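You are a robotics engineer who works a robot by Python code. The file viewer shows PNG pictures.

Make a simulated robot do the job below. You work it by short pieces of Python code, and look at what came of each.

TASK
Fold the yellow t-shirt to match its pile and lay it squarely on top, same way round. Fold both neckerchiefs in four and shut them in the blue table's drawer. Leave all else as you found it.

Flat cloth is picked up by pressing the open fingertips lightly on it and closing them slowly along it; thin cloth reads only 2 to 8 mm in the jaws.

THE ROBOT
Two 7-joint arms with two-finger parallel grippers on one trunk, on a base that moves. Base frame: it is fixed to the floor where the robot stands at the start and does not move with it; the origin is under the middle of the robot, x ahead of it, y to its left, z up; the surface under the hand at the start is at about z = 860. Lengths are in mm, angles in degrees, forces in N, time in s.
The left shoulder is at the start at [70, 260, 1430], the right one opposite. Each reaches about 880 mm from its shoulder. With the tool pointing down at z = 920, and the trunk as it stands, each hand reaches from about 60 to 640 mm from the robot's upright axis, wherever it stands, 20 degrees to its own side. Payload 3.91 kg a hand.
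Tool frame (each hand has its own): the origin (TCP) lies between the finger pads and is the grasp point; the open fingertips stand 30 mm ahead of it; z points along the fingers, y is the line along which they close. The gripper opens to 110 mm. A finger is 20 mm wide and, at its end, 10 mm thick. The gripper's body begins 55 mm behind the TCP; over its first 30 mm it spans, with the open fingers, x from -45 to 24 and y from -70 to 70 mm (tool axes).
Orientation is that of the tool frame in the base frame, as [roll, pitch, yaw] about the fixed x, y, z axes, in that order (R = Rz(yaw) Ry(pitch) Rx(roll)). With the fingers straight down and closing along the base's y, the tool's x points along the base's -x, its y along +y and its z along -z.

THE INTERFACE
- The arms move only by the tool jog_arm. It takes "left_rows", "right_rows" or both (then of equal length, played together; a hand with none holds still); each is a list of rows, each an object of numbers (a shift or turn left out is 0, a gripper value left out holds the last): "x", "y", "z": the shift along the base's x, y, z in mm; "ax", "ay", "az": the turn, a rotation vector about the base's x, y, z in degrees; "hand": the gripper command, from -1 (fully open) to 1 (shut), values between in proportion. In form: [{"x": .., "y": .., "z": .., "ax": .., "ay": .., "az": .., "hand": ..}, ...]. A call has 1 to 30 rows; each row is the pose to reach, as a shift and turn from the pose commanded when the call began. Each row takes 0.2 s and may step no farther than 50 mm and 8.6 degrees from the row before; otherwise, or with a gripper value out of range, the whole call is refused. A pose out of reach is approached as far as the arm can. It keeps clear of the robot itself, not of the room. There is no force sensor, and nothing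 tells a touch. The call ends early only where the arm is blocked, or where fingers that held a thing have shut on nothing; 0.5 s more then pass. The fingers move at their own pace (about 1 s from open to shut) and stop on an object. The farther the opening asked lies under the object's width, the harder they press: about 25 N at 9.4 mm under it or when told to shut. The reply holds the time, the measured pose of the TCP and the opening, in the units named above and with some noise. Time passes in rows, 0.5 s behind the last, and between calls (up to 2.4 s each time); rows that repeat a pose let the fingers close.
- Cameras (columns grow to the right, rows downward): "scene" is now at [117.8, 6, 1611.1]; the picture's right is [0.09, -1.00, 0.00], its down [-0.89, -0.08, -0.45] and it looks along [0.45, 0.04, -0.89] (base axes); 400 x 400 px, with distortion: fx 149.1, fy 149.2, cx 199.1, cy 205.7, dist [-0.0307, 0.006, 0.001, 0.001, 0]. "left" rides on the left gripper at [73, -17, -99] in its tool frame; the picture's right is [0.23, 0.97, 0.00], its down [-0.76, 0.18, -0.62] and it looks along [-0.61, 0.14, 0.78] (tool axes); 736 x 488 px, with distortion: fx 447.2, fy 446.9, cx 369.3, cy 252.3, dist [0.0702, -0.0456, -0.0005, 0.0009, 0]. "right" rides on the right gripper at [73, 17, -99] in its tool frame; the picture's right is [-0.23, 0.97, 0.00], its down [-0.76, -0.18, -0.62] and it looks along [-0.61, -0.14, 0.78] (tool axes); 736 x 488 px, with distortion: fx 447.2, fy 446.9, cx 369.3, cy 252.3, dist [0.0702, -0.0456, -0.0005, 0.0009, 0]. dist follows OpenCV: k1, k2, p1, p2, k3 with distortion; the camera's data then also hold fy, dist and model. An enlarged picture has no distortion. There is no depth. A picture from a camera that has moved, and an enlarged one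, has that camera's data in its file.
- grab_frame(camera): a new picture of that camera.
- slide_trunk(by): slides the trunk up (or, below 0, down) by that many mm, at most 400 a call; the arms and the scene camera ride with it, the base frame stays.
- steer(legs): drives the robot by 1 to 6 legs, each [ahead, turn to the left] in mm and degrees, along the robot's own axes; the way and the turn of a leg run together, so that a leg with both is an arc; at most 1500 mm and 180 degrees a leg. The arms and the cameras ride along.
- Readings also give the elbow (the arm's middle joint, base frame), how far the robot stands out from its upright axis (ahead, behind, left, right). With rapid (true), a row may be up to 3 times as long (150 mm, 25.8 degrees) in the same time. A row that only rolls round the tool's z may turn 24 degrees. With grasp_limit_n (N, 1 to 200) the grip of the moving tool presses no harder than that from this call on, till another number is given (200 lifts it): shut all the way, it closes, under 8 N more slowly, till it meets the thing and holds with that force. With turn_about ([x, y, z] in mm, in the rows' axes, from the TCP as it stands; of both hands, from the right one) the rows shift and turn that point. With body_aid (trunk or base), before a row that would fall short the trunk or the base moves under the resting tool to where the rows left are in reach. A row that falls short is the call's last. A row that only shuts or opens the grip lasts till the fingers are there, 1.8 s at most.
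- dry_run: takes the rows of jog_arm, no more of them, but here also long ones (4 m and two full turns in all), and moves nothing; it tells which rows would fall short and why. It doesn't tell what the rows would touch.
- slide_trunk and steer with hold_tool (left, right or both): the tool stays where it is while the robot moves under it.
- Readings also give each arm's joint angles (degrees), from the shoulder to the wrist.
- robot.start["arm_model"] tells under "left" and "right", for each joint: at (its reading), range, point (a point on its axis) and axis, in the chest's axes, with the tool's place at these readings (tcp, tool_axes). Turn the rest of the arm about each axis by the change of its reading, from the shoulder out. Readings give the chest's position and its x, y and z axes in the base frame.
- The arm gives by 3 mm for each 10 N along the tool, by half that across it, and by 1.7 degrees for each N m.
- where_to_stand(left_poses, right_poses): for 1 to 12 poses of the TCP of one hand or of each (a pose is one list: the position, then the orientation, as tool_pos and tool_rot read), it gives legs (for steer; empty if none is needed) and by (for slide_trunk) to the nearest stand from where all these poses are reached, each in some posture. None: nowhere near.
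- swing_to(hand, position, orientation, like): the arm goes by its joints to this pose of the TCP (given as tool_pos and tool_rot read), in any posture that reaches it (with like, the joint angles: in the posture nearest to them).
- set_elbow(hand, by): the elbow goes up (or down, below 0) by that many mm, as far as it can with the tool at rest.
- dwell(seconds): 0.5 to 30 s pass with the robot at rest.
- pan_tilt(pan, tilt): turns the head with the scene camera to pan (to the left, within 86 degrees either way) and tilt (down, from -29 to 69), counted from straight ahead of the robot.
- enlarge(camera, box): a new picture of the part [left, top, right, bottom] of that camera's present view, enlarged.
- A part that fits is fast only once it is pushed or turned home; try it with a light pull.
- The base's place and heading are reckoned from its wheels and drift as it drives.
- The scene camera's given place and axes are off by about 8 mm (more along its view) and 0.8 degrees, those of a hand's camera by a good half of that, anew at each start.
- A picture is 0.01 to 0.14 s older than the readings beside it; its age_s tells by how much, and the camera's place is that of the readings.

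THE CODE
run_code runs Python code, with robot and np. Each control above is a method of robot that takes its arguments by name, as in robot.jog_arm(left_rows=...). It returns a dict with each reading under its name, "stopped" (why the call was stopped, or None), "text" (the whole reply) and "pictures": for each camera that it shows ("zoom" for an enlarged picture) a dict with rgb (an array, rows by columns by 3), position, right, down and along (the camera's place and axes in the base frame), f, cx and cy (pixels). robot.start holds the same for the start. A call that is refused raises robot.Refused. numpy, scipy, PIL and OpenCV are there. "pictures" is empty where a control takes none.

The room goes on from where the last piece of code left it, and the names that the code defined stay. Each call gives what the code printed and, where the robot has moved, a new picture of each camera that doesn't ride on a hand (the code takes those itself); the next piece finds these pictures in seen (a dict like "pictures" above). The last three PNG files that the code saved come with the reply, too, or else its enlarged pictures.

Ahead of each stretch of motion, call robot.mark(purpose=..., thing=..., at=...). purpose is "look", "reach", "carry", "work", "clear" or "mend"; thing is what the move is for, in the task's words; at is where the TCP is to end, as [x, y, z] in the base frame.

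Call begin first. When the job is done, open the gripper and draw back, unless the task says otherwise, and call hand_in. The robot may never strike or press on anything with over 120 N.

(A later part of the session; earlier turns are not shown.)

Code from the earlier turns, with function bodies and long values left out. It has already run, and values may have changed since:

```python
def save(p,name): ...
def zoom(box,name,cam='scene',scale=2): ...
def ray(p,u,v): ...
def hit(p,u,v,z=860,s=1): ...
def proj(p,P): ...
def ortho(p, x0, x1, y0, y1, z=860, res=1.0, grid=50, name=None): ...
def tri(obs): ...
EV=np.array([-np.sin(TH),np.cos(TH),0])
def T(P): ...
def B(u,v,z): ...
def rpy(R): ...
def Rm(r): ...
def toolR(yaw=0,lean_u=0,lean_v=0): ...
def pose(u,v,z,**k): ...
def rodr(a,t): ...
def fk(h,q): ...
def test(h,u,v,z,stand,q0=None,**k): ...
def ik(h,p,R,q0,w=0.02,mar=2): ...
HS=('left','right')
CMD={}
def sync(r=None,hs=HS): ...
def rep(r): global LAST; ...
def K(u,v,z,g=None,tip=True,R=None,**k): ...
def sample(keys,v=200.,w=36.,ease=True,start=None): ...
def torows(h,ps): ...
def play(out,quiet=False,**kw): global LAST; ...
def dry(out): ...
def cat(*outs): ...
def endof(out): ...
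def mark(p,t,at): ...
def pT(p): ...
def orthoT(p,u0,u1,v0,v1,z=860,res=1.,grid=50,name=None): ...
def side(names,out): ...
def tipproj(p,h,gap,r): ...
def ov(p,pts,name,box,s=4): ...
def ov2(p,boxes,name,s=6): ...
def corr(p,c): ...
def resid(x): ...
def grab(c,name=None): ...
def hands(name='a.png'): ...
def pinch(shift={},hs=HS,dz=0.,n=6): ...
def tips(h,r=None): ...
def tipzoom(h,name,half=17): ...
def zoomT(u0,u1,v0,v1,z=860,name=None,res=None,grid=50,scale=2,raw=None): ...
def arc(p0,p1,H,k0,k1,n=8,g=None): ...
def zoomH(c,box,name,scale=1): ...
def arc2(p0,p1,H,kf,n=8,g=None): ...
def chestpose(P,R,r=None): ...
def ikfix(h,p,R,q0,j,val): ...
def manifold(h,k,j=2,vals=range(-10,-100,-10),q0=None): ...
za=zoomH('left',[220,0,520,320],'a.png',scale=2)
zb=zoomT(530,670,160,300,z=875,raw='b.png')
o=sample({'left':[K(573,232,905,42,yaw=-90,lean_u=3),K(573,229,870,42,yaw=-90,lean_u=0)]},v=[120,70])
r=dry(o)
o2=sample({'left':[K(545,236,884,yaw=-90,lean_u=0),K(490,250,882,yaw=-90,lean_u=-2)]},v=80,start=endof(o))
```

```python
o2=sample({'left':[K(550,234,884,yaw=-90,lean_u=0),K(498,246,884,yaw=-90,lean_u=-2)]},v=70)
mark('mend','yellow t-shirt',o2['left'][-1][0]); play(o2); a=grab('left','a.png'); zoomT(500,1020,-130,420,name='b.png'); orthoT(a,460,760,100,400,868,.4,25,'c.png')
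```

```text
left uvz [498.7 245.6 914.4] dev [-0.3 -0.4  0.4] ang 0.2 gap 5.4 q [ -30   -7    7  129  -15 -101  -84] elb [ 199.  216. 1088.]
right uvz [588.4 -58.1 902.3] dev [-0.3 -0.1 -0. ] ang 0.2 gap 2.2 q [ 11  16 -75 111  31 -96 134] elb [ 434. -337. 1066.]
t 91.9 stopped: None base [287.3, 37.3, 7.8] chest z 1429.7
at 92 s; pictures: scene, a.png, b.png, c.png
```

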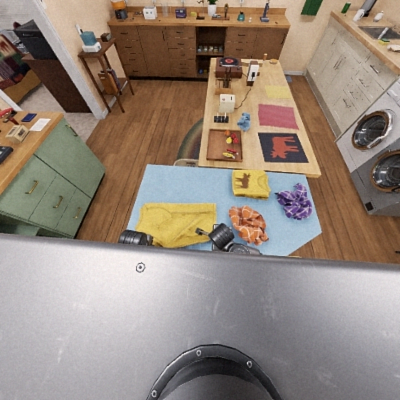

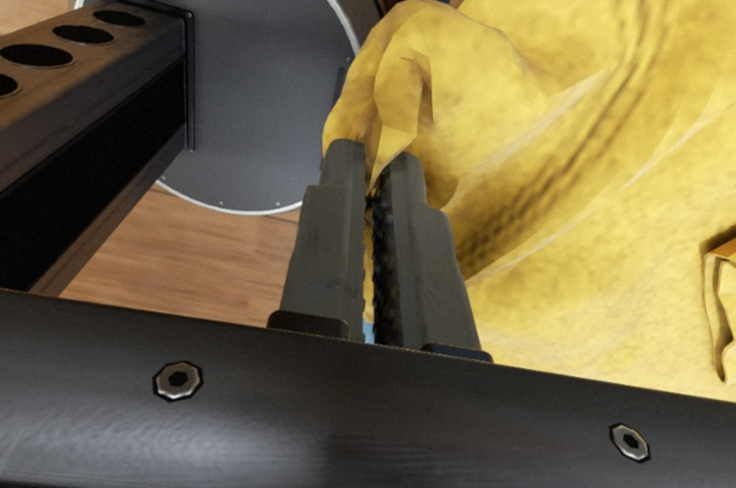

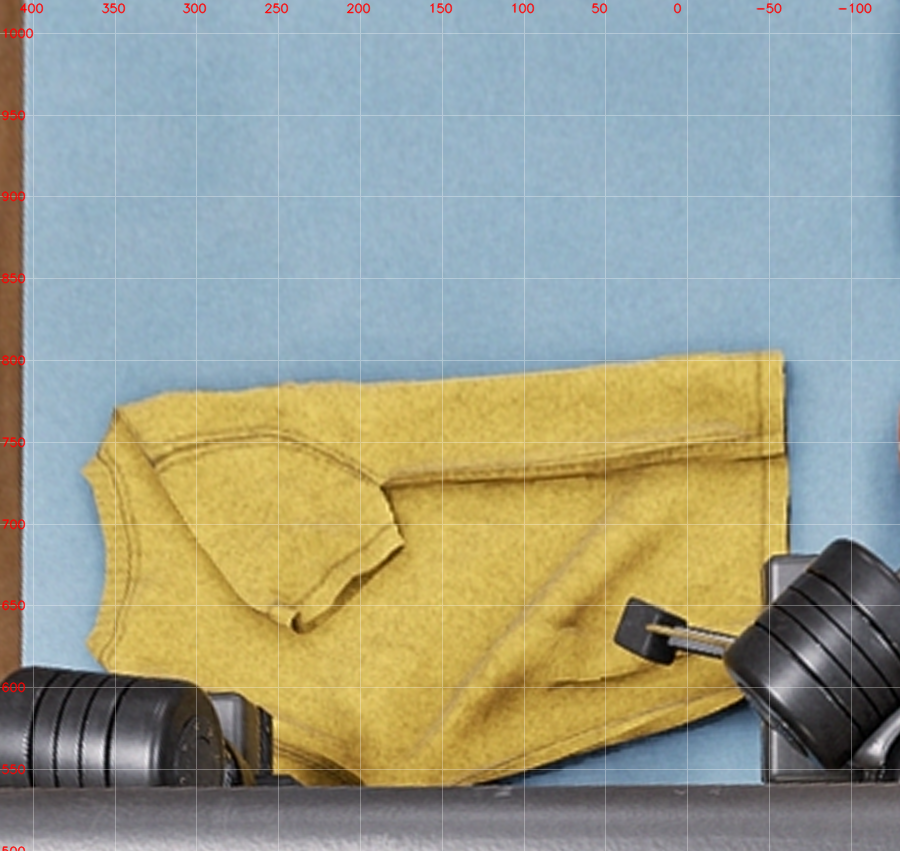

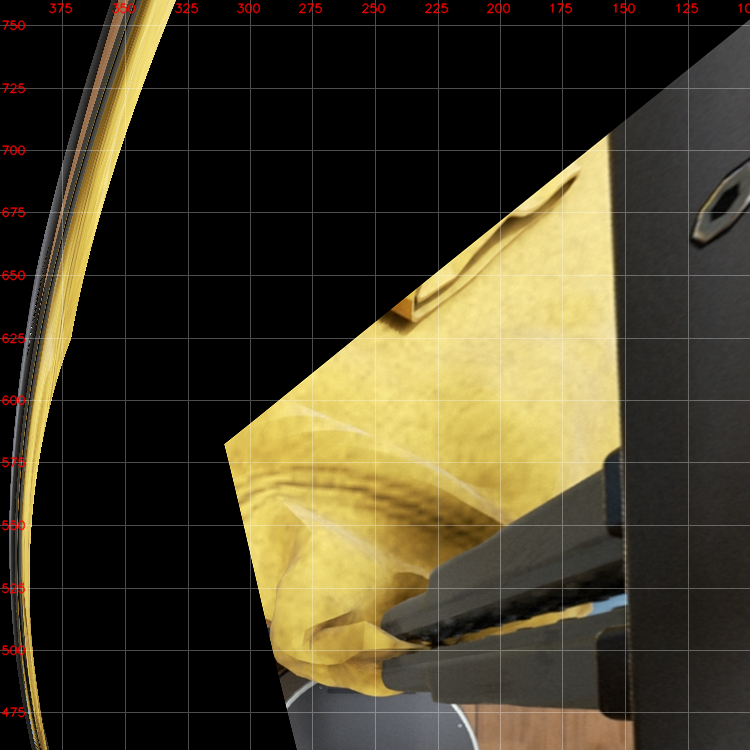

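```python
o1=sample({'left':[K(498,246,884,yaw=-90,lean_u=-2)],'right':[K(556,-60,874,yaw=-90,lean_u=13)]},v=70)
kl=arc2((498,246,884),(700,246,890),68,lambda s:dict(yaw=-90,lean_u=np.interp(s,[0,.25,.5,.75,1],[-2,9,13,7,-3])))
kr=arc2((556,-60,874),(640,-58,877),27,lambda s:dict(yaw=-90,lean_u=np.interp(s,[0,.5,1],[13,12,3])))
o2=sample({'left':kl,'right':kr},v=120,start=endof(o1)); r=dry(cat(o1,o2))
if 'every row' in r['text']:
    mark('work','yellow t-shirt',o2['left'][-1][0]); play(cat(o1,o2)); hands(); zoomT(500,1020,-130,420,name='b.png',raw='c.png')
```

```text
dry 17 rows: every row is in reach
left uvz [701.4 245.9 920. ] dev [-0.1 -0.1  0. ] ang 0.2 gap 5.1 q [   3   -4    5  104  -13 -110  -82] elb [ 407.  233. 1054.]
right uvz [638.2 -58.7 907.2] dev [-0.2 -0.7  0.2] ang 0.2 gap 2.2 q [   8    6  -56  103   35 -103  111] elb [ 427. -278. 1057.]
t 95.9 stopped: None base [287.2, 37.3, 7.8] chest z 1430.0
at 96 s; pictures: scene, a.png, b.png, c.png
```

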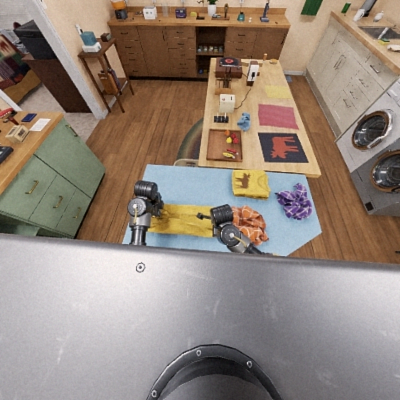

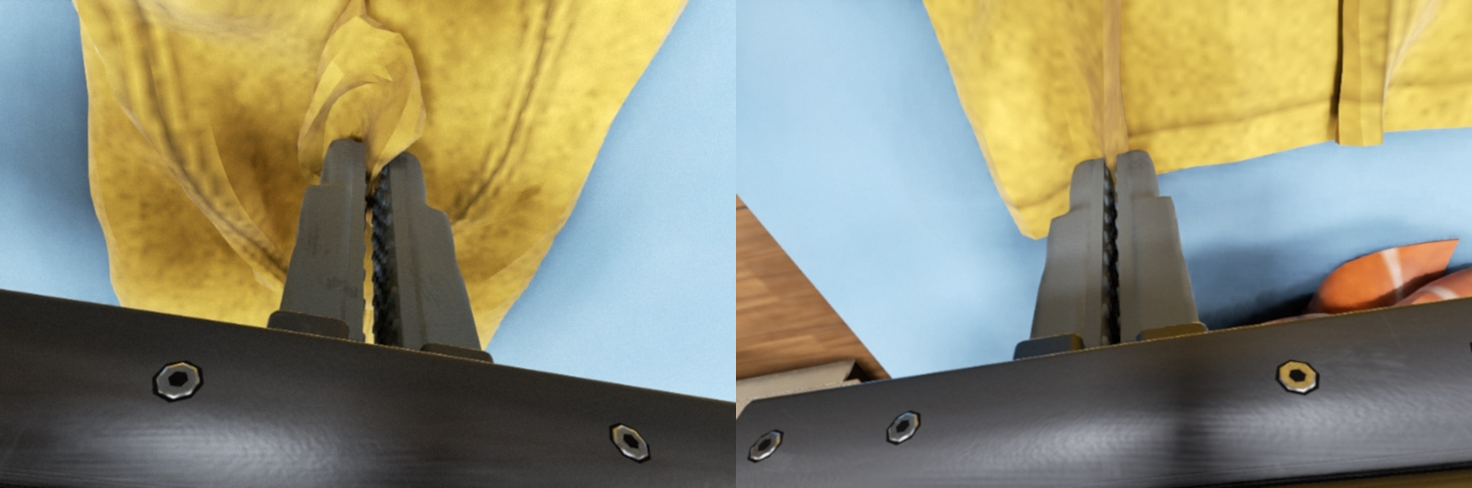

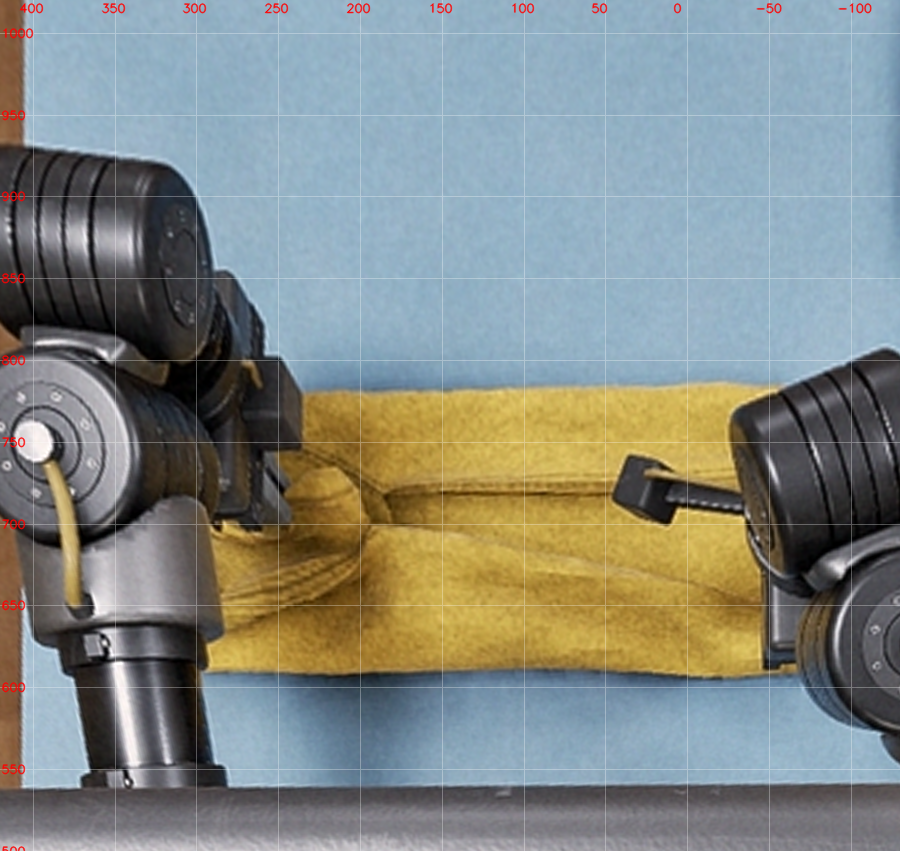

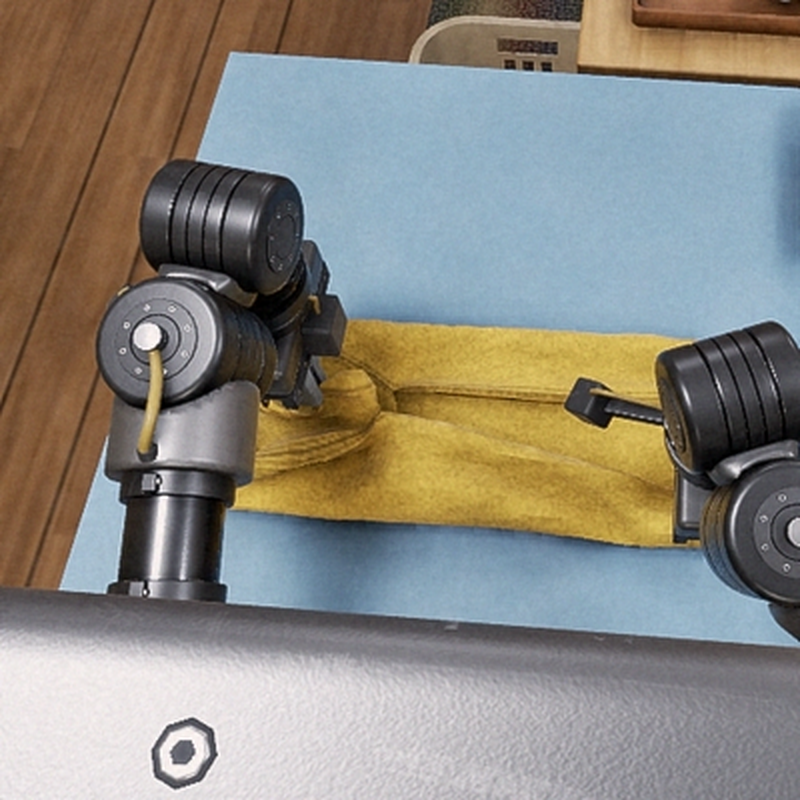

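```python
kl=[K(712,246,878,0,yaw=-90,lean_u=-4),K(716,246,877,22,yaw=-90,lean_u=-4),K(716,250,905,26,yaw=-92,lean_u=2),K(705,300,925,50,yaw=-135,lean_u=8),K(695,335,915,66,yaw=-175,lean_u=5)]
kr=[K(652,-58,872,0,yaw=-90,lean_u=2),K(654,-58,871,16,yaw=-90,lean_u=2),K(654,-60,900,20,yaw=-90,lean_u=5),K(660,-100,945,25,yaw=-90,lean_u=12),K(670,-150,965,30,yaw=-90,lean_u=16)]
o=sample({'left':kl,'right':kr},v=[50,10,100,140,140],w=40); r=dry(o)
if 'every row' in r['text']:
    mark('clear','yellow t-shirt',o['left'][-1][0]); play(o); a,b=hands(); zoomT(500,1020,-130,420,z=866,name='b.png'); orthoT(a,560,860,150,450,866,.4,25,'c.png')
```

```text
dry 17 rows: left hand would fall short: row 17 (row 17: the arm would meet the robot's body; short by 5.0 mm and 5.0 degrees; another posture of the arm reaches the last pose; with body_aid the robot looks for a place from which the rows are in reach)
at 96 s; pictures: scene
```

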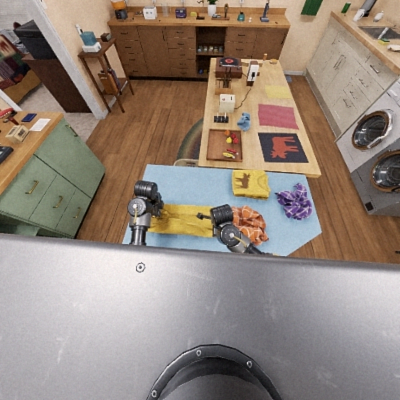

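```python
kl=[K(712,246,878,0,yaw=-90,lean_u=-4),K(716,246,877,22,yaw=-90,lean_u=-4),K(716,250,905,26,yaw=-92,lean_u=2),K(770,295,930,50,yaw=-135,lean_u=6),K(825,335,930,66,yaw=-178,lean_u=3)]
kr=[K(652,-58,872,0,yaw=-90,lean_u=2),K(654,-58,871,16,yaw=-90,lean_u=2),K(654,-60,900,20,yaw=-90,lean_u=5),K(700,-110,955,25,yaw=-90,lean_u=12),K(760,-190,975,30,yaw=-90,lean_u=16)]
o=sample({'left':kl,'right':kr},v=[50,10,100,150,150],w=40); r=dry(o)
if 'every row' in r['text']:
    mark('clear','yellow t-shirt',o['left'][-1][0]); play(o)
    mark('reach','yellow t-shirt',B(695,335,960))
    r=robot.steer(legs=[[-130,0]]); sync(r); rep(r)
    a,b=hands(); zoomT(500,1020,-130,420,z=866,name='b.png'); orthoT(a,560,860,150,450,866,.4,25,'c.png')
```

```text
dry 18 rows: every row is in reach
left uvz [823.2 334.9 960.7] dev [-0.2 -0.1  0.7] ang 0.1 gap 66.2 q [  23   -2   27   86  -40 -107 -163] elb [ 533.  254. 1092.]
right uvz [ 751.8 -191.  1003.7] dev [ 0.1 -1.  -0.1] ang 0.3 gap 30.4 q [  13   14  -38  114   38 -106   91] elb [ 466. -342. 1075.]
t 100.2 stopped: None base [287.2, 37.3, 7.8] chest z 1430.0
left uvz [696.  335.3 958.6] dev [0. 0. 0.] ang 0.0 gap 66.2 q [  23   -2   27   86  -40 -106 -163] elb [ 403.  255. 1092.]
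right uvz [ 624.4 -189.9 1002.2] dev [0. 0. 0.] ang 0.0 gap 30.4 q [  13   15  -38  114   38 -106   92] elb [ 336. -340. 1075.]
t 101.6 stopped: None base [157.2, 19.3, 8.1] chest z 1429.9
at 102 s; pictures: scene, a.png, b.png, c.png
```

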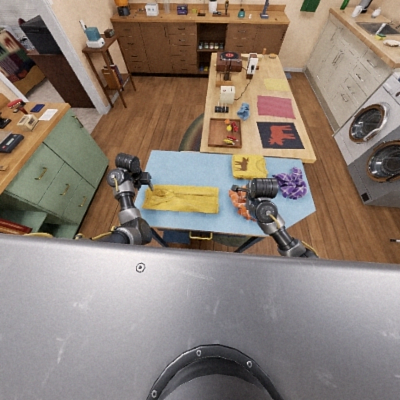

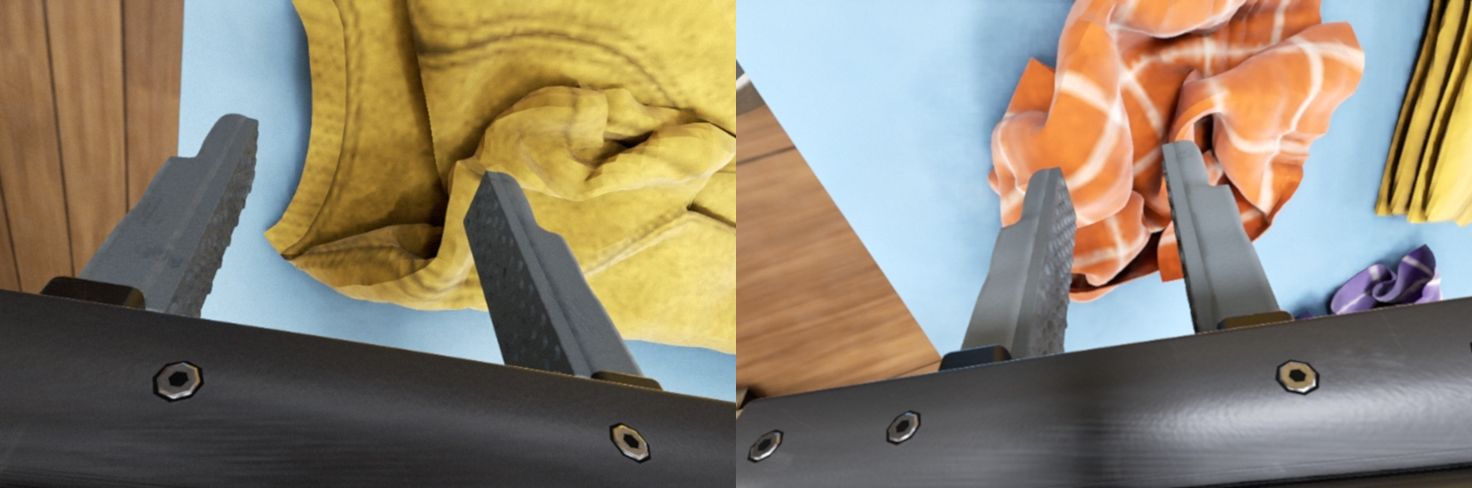

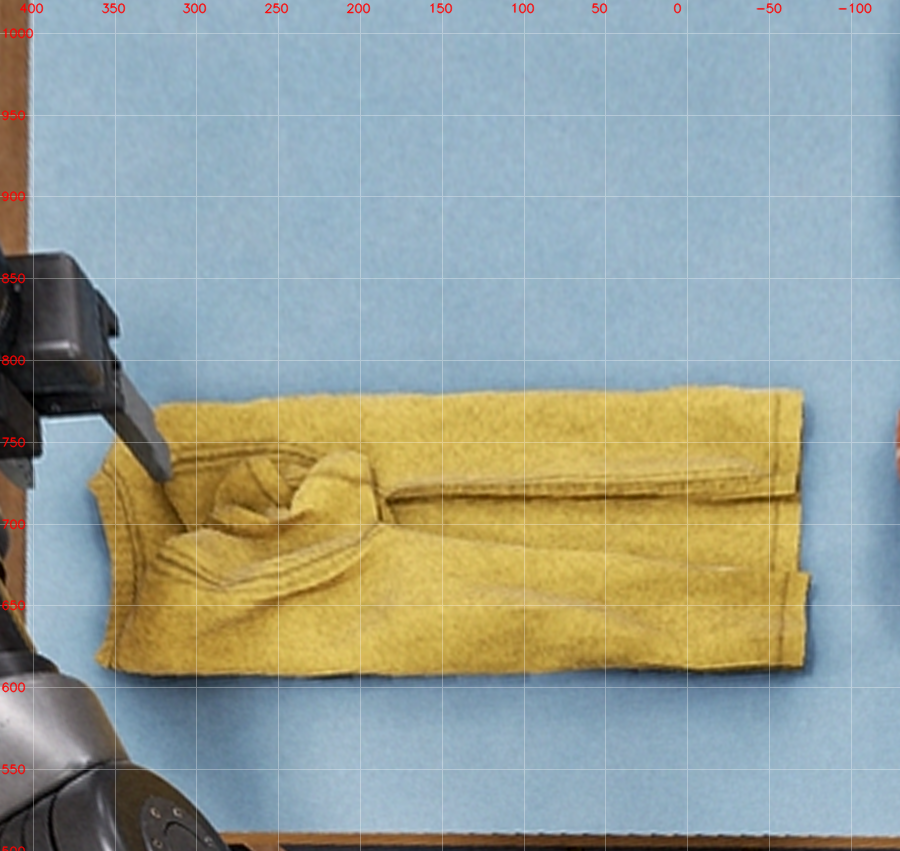

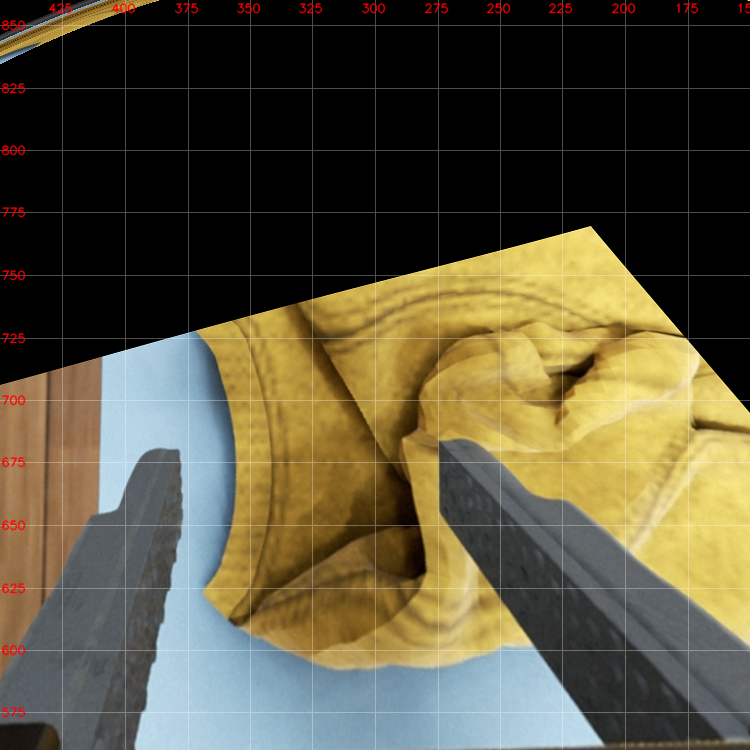

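```python
Y=-178
kl=[K(700,260,925,36,yaw=Y,lean_u=2),K(704,232,905,36,yaw=Y),K(704,232,869,36,yaw=Y),K(700,240,905,30,yaw=Y),K(662,282,922,16,yaw=Y),K(648,290,905,14,yaw=Y),K(646,290,866,14,yaw=Y),K(652,298,905,20,yaw=Y),K(688,342,905,34,yaw=Y)]
o=sample({'left':kl},v=[140,100,60,110,130,100,60,110,130]); r=dry(o)
if 'every row' in r['text']:
    mark('work','yellow t-shirt',B(646,290,896)); play(o); a=grab('left','a.png'); zoomT(560,860,140,440,z=866,name='b.png',grid=25); orthoT(a,560,860,150,450,864,.4,25,'c.png')
```

```text
dry 21 rows: every row is in reach
left uvz [685.2 341.8 936.8] dev [-2.8 -0.2  1.8] ang 0.2 gap 33.9 q [  23    0   27   81  -43 -105 -160] elb [ 401.  267. 1092.]
right uvz [ 620.9 -190.2 1003.8] dev [-3.5 -0.3  1.6] ang 0.2 gap 30.4 q [  13   15  -38  114   38 -106   92] elb [ 336. -340. 1075.]
t 106.3 stopped: None base [156.9, 19.2, 8.1] chest z 1430.0
at 106 s; pictures: scene, a.png, b.png, c.png
```

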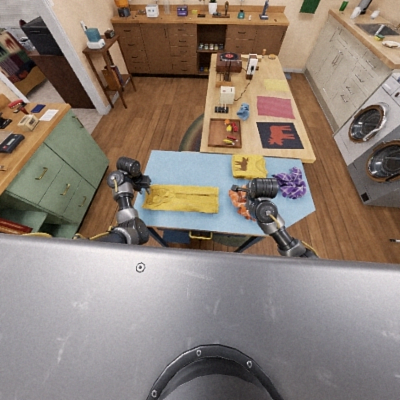

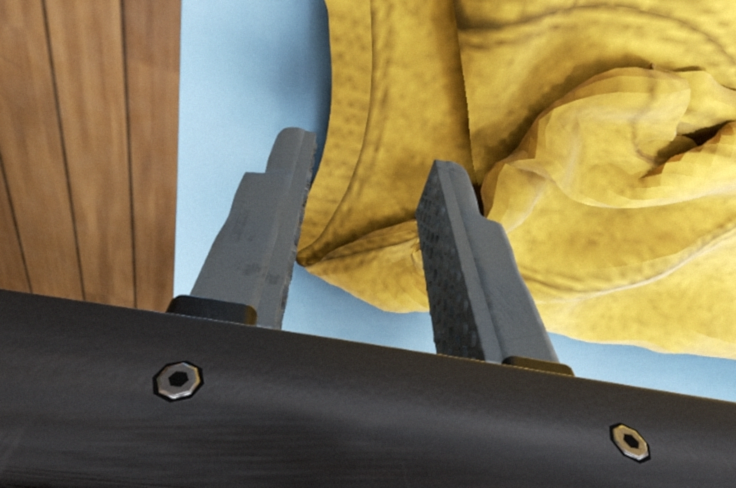

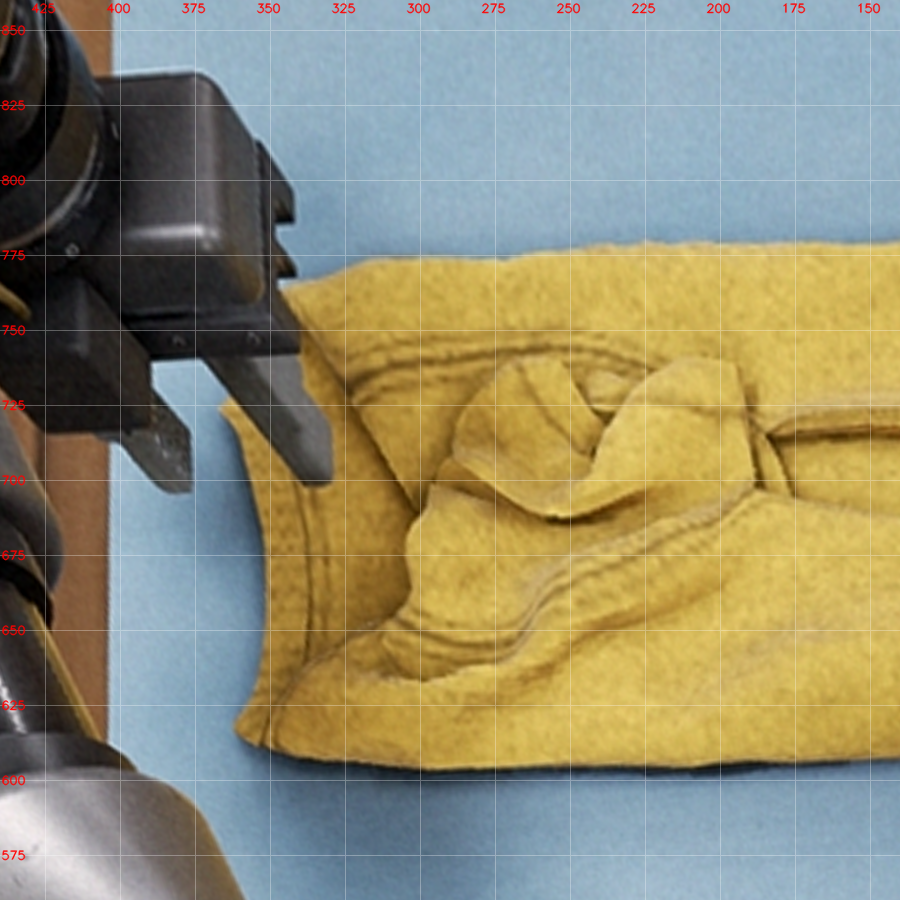

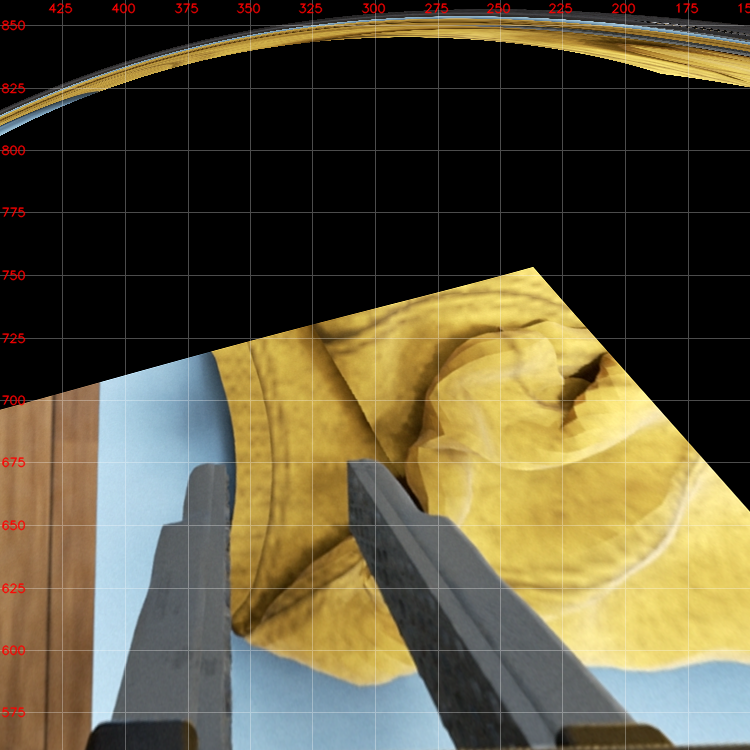

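```python
sync()
def pinch(shift={},hs=HS,dz=0.,n=6):
    out={}
    for h in hs:
        p,R,g=CMD[h]; s=np.array(shift.get(h,np.zeros(3)),float)
        if np.linalg.norm(s)<3: s=R[:,1]*3.   # keeps the rows from being grip-only
        gs=list(np.linspace(g,0,n+1)[1:])+[0]
        fr=[max(0,(i-.5)/n) for i in range(1,n+1)]+[1]
        out[h]=[(p+s*f+np.array([0,0,dz]),R,gg) for f,gg in zip(fr,gs)]
    return out
o=sample({'left':[K(686,341,880,36,yaw=Y,lean_v=-2.5),K(686,341,865,36,yaw=Y,lean_v=-2.5),K(686,341,859.3,36,yaw=Y,lean_v=-2.5)]},v=[100,70,20]); r=dry(o)
if 'every row' in r['text']:
    mark('reach','yellow t-shirt',o['left'][-1][0]); play(o); grab('left','b.png'); play(pinch({'left':-EV*9},hs=['left'],n=7)); grab('left','c.png')
```

```text
dry 5 rows: every row is in reach
left uvz [686.  342.1 890.9] dev [ 0.  -0.3  1.6] ang 0.4 gap 33.6 q [  23    4   24   70  -50  -95 -151] elb [ 401.  294. 1094.]
right uvz [ 620.5 -190.3 1003.9] dev [-0.4 -0.1  0.1] ang 0.0 gap 30.4 q [  13   15  -38  114   38 -106   92] elb [ 336. -340. 1075.]
t 108.0 stopped: None base [156.9, 19.2, 8.1] chest z 1429.9
left uvz [686.4 334.7 891.4] dev [0.4 1.4 2.1] ang 0.5 gap 2.6 q [  23    3   24   71  -50  -95 -151] elb [ 400.  290. 1093.]
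right uvz [ 620.8 -189.9 1003.9] dev [-0.2  0.3  0.1] ang 0.0 gap 30.4 q [  13   15  -38  114   38 -106   92] elb [ 336. -340. 1075.]
t 110.2 stopped: None base [157.0, 19.2, 8.1] chest z 1429.8
at 110 s; pictures: scene, b.png, c.png
```

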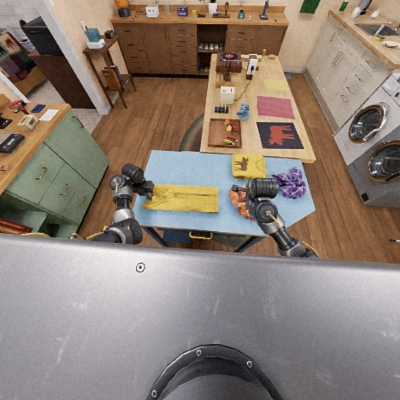

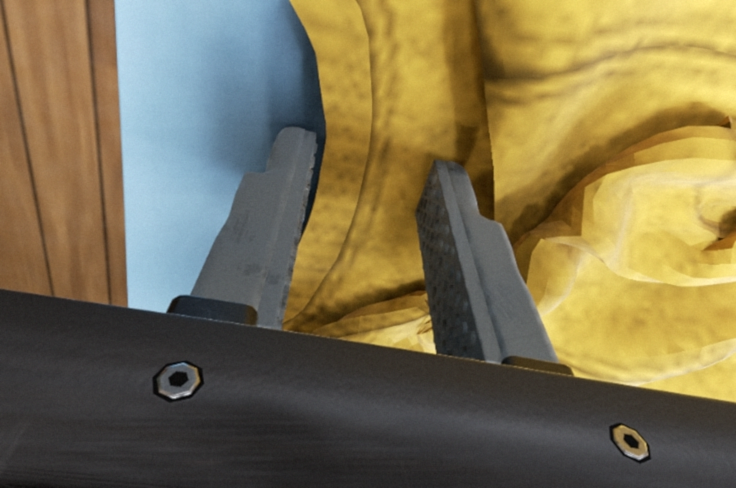

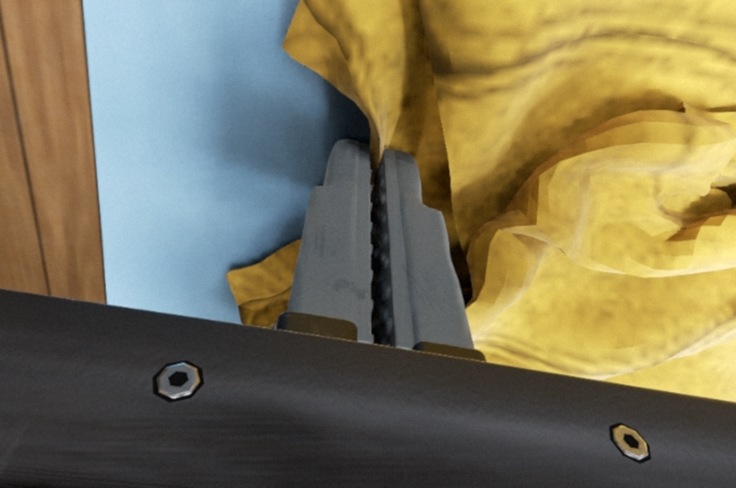

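```python
for H,lu,lv in [(160,6,12),(150,8,5),(135,10,0)]:
    kl=arc2((686,332,861),(694,-32,890),H,lambda s:dict(yaw=Y,lean_u=lu*np.sin(np.pi*s),lean_v=np.interp(s,[0,.3,.6,1],[-2.5,-12,-6,lv])),n=10)
    o=sample({'left':kl},v=130); r=dry(o)
    if 'every row' in r['text']:
        print(H); mark('work','yellow t-shirt',o['left'][-1][0]); play(o); a=grab('left','a.png'); zoomT(540,860,-130,230,z=870,name='b.png',grid=25,raw='c.png'); break
```

```text
dry 22 rows: left hand would fall short: row 6, 7, 8, 9, 10, 11, 12, 13, 14, 15, 16, 17, 18, 19, 20, 21, 22 (row 6: joint 6, 7 at its end (1 is at the shoulder); short by 23.0 mm and 1.0 degrees; the last pose is in reach with the trunk moved by -100.0 mm; with body_aid the robot looks for a place from which the rows are in reach)
dry 22 rows: left hand would fall short: row 5, 6, 7, 8, 9, 10, 11, 12, 13, 14, 15, 16, 17, 18, 19, 20, 21, 22 (row 5: the arm would meet the robot's body; short by 11.0 mm and 1.0 degrees; another posture of the arm reaches the last pose; with body_aid the robot looks for a place from which the rows are in reach)
dry 21 rows: left hand would fall short: row 5, 6, 7, 8, 9, 10, 11, 12, 13, 14, 15, 16, 17, 18, 19, 20, 21 (row 5: the arm would meet the robot's body; short by 19.0 mm and 1.0 degrees; another posture of the arm reaches the last pose; with body_aid the robot looks for a place from which the rows are in reach)
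at 110 s; pictures: scene
```

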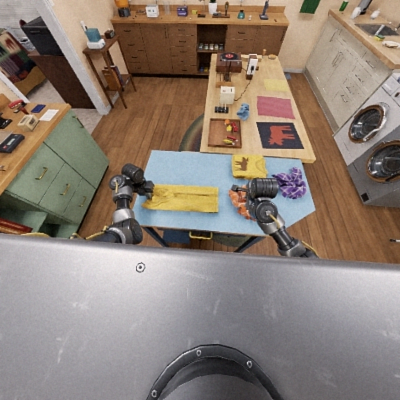

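```python
import itertools
def dryq(out):
    N=len(next(iter(out.values()))); idx=np.unique(np.round(np.linspace(0,N-1,min(N,30))).astype(int))
    r=robot.dry_run(**{h+'_rows':torows(h,[out[h][i] for i in idx]) for h in out}); return 'every row' in r['text'], r['text']
for H,lu,lvm,lv in itertools.product((155,135),(6,12),(0,8),(8,0)):
    kl=arc2((686,332,861),(694,-32,890),H,lambda s:dict(yaw=Y,lean_u=lu*np.sin(np.pi*s),lean_v=np.interp(s,[0,.3,.6,1],[-2.5,lvm,lvm,lv])),n=10)
    o=sample({'left':kl},v=130); ok,t=dryq(o); print(H,lu,lvm,lv,ok,'' if ok else t[26:190])
```

```text
155 6 0 8 False : row 8, 9, 10, 11, 12, 13, 14, 15, 18, 19, 20, 21, 22 (row 8: joint 6, 7 at its end (1 is at the shoulder); short by 27.0 mm and 0.0 degrees; another posture of th
155 6 0 0 False : row 8, 9, 10, 11, 12, 13, 14, 15, 18, 19, 20, 21, 22 (row 8: joint 6, 7 at its end (1 is at the shoulder); short by 27.0 mm and 0.0 degrees; another posture of th
155 6 8 8 False : row 7, 8, 9, 10, 11, 12, 13, 14, 15, 16, 19, 20, 21, 22 (row 7: joint 6 at its end (1 is at the shoulder); short by 8.0 mm and 0.0 degrees; another posture of the
155 6 8 0 False : row 7, 8, 9, 10, 11, 12, 13, 14, 15, 16, 18, 19, 20, 21, 22 (row 7: joint 6 at its end (1 is at the shoulder); short by 7.0 mm and 0.0 degrees; another posture of
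155 12 0 8 False : row 18, 19, 20, 21, 22 (row 18: the arm would meet the robot's body; short by 5.0 mm and 0.0 degrees; another posture of the arm reaches the last pose; with body_
155 12 0 0 False : row 17, 19, 20, 21, 22 (row 17: the arm would meet the robot's body; short by 9.0 mm and 0.0 degrees; another posture of the arm reaches the last pose; with body_
155 12 8 8 False : row 10, 11, 12, 13, 14, 19, 20, 21, 22 (row 10: joint 6 at its end (1 is at the shoulder); short by 26.0 mm and 0.0 degrees; another posture of the arm reaches th
155 12 8 0 False : row 10, 11, 12, 13, 14, 19, 20, 21, 22 (row 10: joint 6 at its end (1 is at the shoulder); short by 26.0 mm and 0.0 degrees; another posture of the arm reaches th
135 6 0 8 False : row 9, 10, 11, 12, 17, 18, 19, 20, 21 (row 9: joint 6, 7 at its end (1 is at the shoulder); short by 9.0 mm and 0.0 degrees; another posture of the arm reaches th
135 6 0 0 False : row 9, 10, 11, 12, 17, 18, 19, 20, 21 (row 9: joint 6, 7 at its end (1 is at the shoulder); short by 13.0 mm and 0.0 degrees; another posture of the arm reaches t
135 6 8 8 False : row 8, 9, 10, 11, 12, 13, 14, 18, 19, 20, 21 (row 8: joint 6 at its end (1 is at the shoulder); short by 10.0 mm and 0.0 degrees; another posture of the arm reach
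135 6 8 0 False : row 8, 9, 10, 11, 12, 13, 14, 17, 18, 19, 20, 21 (row 8: joint 6 at its end (1 is at the shoulder); short by 9.0 mm and 0.0 degrees; another posture of the arm re
135 12 0 8 False : row 18, 19, 20, 21 (row 18: the arm would meet the robot's body; short by 25.0 mm and 2.0 degrees; another posture of the arm reaches the last pose; with body_aid
135 12 0 0 False : row 7, 17, 18, 19, 20, 21 (row 7: the arm would meet the robot's body; short by 9.0 mm and 0.0 degrees; another posture of the arm reaches the last pose; with bod
135 12 8 8 False : row 18, 19, 20, 21 (row 18: the arm would meet the robot's body; short by 24.0 mm and 2.0 degrees; another posture of the arm reaches the last pose; with body_aid
135 12 8 0 False : row 17, 18, 19, 20, 21 (row 17: the arm would meet the robot's body; short by 15.0 mm and 1.0 degrees; another posture of the arm reaches the last pose; with body
at 110 s; pictures: scene
```

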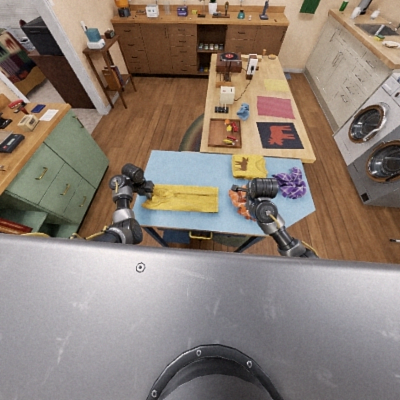

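```python
found=None
for H,lu,le,lv in itertools.product((155,140),(13,16),(6,10,14),(0,-8)):
    kl=arc2((686,332,861),(694,-32,890),H,lambda s:dict(yaw=Y,lean_u=np.interp(s,[0,.2,.45,.7,1],[0,lu*.65,lu,max(lu*.85,le),le]),lean_v=np.interp(s,[0,.3,.6,1],[-2.5,1,0,lv])),n=10)
    o=sample({'left':kl},v=130); ok,t=dryq(o); print(H,lu,le,lv,ok,'' if ok else t[26:150])
    if ok: found=o; break
if found:
    mark('work','yellow t-shirt',o['left'][-1][0]); play(o); a=grab('left','a.png'); zoomT(540,860,-130,230,z=870,name='b.png',grid=25,raw='c.png')
```

```text
155 13 6 0 False : row 18, 19, 20, 21, 22 (row 18: the arm would meet the robot's body; short by 13.0 mm and 0.0 degrees; another posture of 
155 13 6 -8 False : row 17, 19, 20, 21, 22 (row 17: the arm would meet the robot's body; short by 16.0 mm and 1.0 degrees; another posture of 
155 13 10 0 False : row 19, 20, 21, 22 (row 19: the arm would meet the robot's body; short by 17.0 mm and 0.0 degrees; another posture of the 
155 13 10 -8 False : row 18, 19, 20, 21, 22 (row 18: the arm would meet the robot's body; short by 25.0 mm and 1.0 degrees; another posture of 
155 13 14 0 True 
left uvz [686.7 -31.2 918.9] dev [-0.1  0.8 -0.2] ang 0.1 gap 2.6 q [  26   -9  -40   70  -14  -85 -123] elb [ 415.  180. 1108.]
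right uvz [ 621.1 -190.  1003.8] dev [0.2 0.2 0. ] ang 0.0 gap 30.4 q [  13   15  -38  114   38 -106   92] elb [ 336. -340. 1075.]
t 115.4 stopped: None base [157.0, 19.2, 8.1] chest z 1430.2
at 116 s; pictures: scene, a.png, b.png, c.png
```

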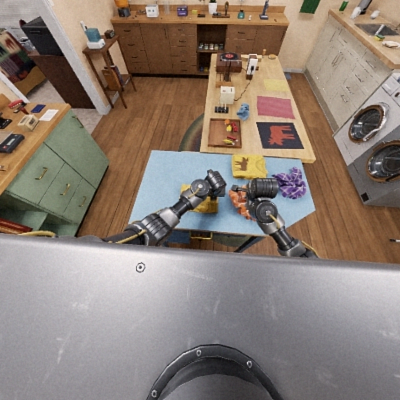

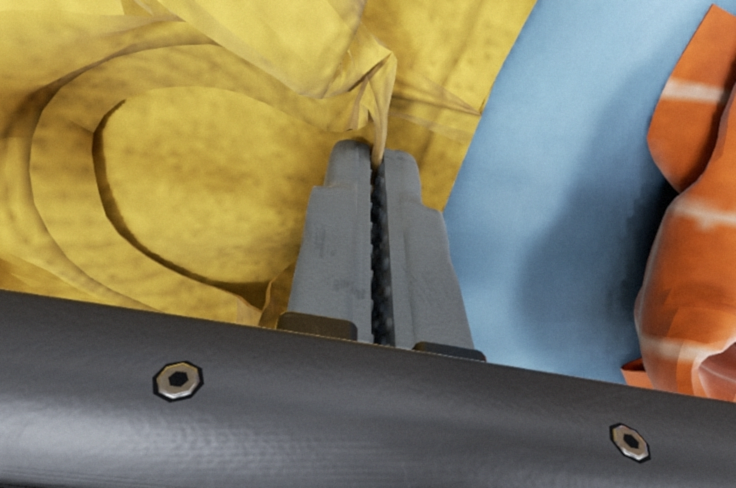

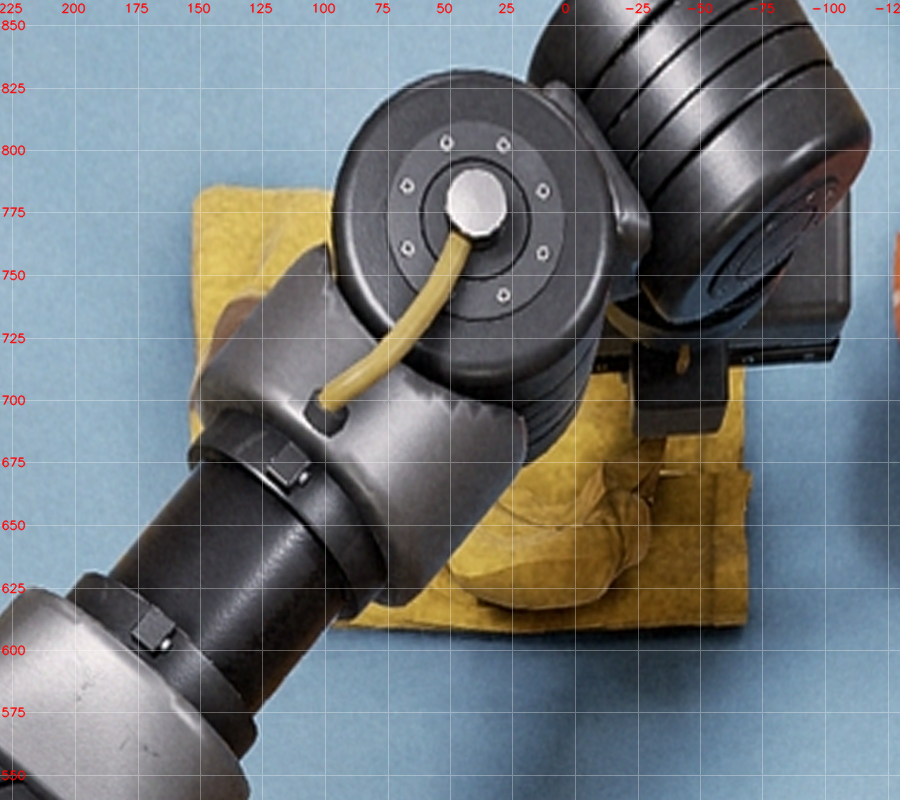

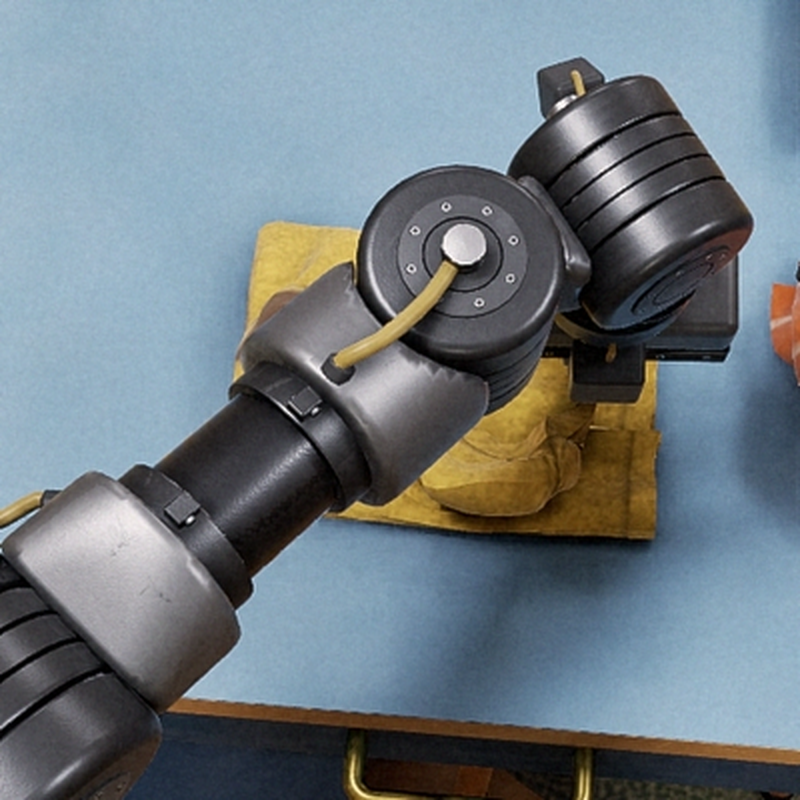

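```python
for le in (16,20,24):
    kl=[K(696,-58,886,0,yaw=Y,lean_u=le),K(696,-62,877,0,yaw=Y,lean_u=le+2),K(696,-66,877,16,yaw=Y,lean_u=le+2),K(696,-78,877,18,yaw=Y,lean_u=le+3),K(696,-72,915,22,yaw=Y,lean_u=le+2),K(698,60,965,34,yaw=Y,lean_u=12),K(698,165,945,40,yaw=Y,lean_u=6)]
    o=sample({'left':kl},v=[60,50,15,50,120,160,160]); ok,t=dryq(o); print(le,ok,t[:200])
    if ok:
        mark('work','yellow t-shirt',B(696,-66,905)); play(o); a=grab('left','a.png'); zb=zoomT(540,860,-130,230,z=875,name='b.png',grid=25,raw='c.png'); break
```

```text
16 False left hand would fall short: row 6, 7, 8, 9, 10 (row 6: the arm would meet the other arm; short by 6.0 mm and 0.0 degrees; another posture of the arm reaches the last pose; with body_aid the robot look
20 False left hand would fall short: row 6, 7, 8, 9, 10 (row 6: the arm would meet the other arm; short by 9.0 mm and 1.0 degrees; another posture of the arm reaches the last pose; with body_aid the robot look
24 False left hand would fall short: row 6, 7, 8, 9, 10, 11 (row 6: the arm would meet the other arm; short by 6.0 mm and 0.0 degrees; another posture of the arm reaches the last pose; with body_aid the robot
at 116 s; pictures: scene
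```

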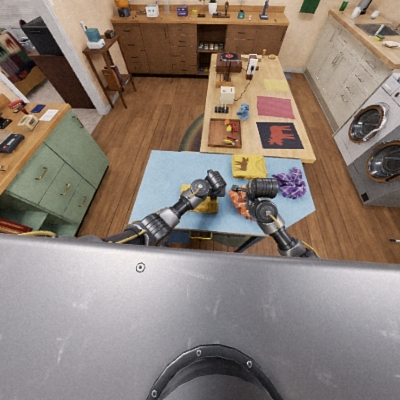

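```python
for le in (16,20,24):
    kl=[K(696,-58,886,0,yaw=Y,lean_u=le),K(696,-62,877,0,yaw=Y,lean_u=le+2),K(696,-66,877,16,yaw=Y,lean_u=le+2),K(696,-78,877,18,yaw=Y,lean_u=le+3),K(696,-72,915,22,yaw=Y,lean_u=le+2),K(698,60,965,34,yaw=Y,lean_u=12),K(698,165,945,40,yaw=Y,lean_u=6)]
    kr=[K(640,-235,975,30,yaw=-78,lean_u=16),K(645,-245,975,30,yaw=-70,lean_u=16),K(650,-250,975,32,yaw=-62,lean_u=16),K(655,-250,975,34,yaw=-55,lean_u=16),K(660,-245,975,36,yaw=-45,lean_u=17),K(680,-200,965,40,yaw=-20,lean_u=18),K(690,-150,955,40,yaw=0,lean_u=18)]
    o=sample({'left':kl,'right':kr},v=[80,50,25,50,120,160,160]); ok,t=dryq(o); print(le,ok,t[:400])
    if ok:
        mark('work','yellow t-shirt',B(696,-66,905)); play(o); a,b=hands(); zb=zoomT(540,860,-130,230,z=875,name='b.png',grid=25,raw='c.png'); break
```

```text
16 True every row is in reach
left uvz [694.5 165.5 974.8] dev [-0.4  0.5 -0. ] ang 0.3 gap 40.6 q [  19   -6   -3   91  -22 -105 -152] elb [ 381.  214. 1085.]
right uvz [ 681.1 -149.5  983.3] dev [ 0.4  0.5 -0.2] ang 0.3 gap 39.4 q [ 15   3 -27 100  14 -97  13] elb [ 353. -270. 1072.]
t 119.9 stopped: None base [156.9, 19.2, 8.1] chest z 1429.7
at 120 s; pictures: scene, a.png, b.png, c.png
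```

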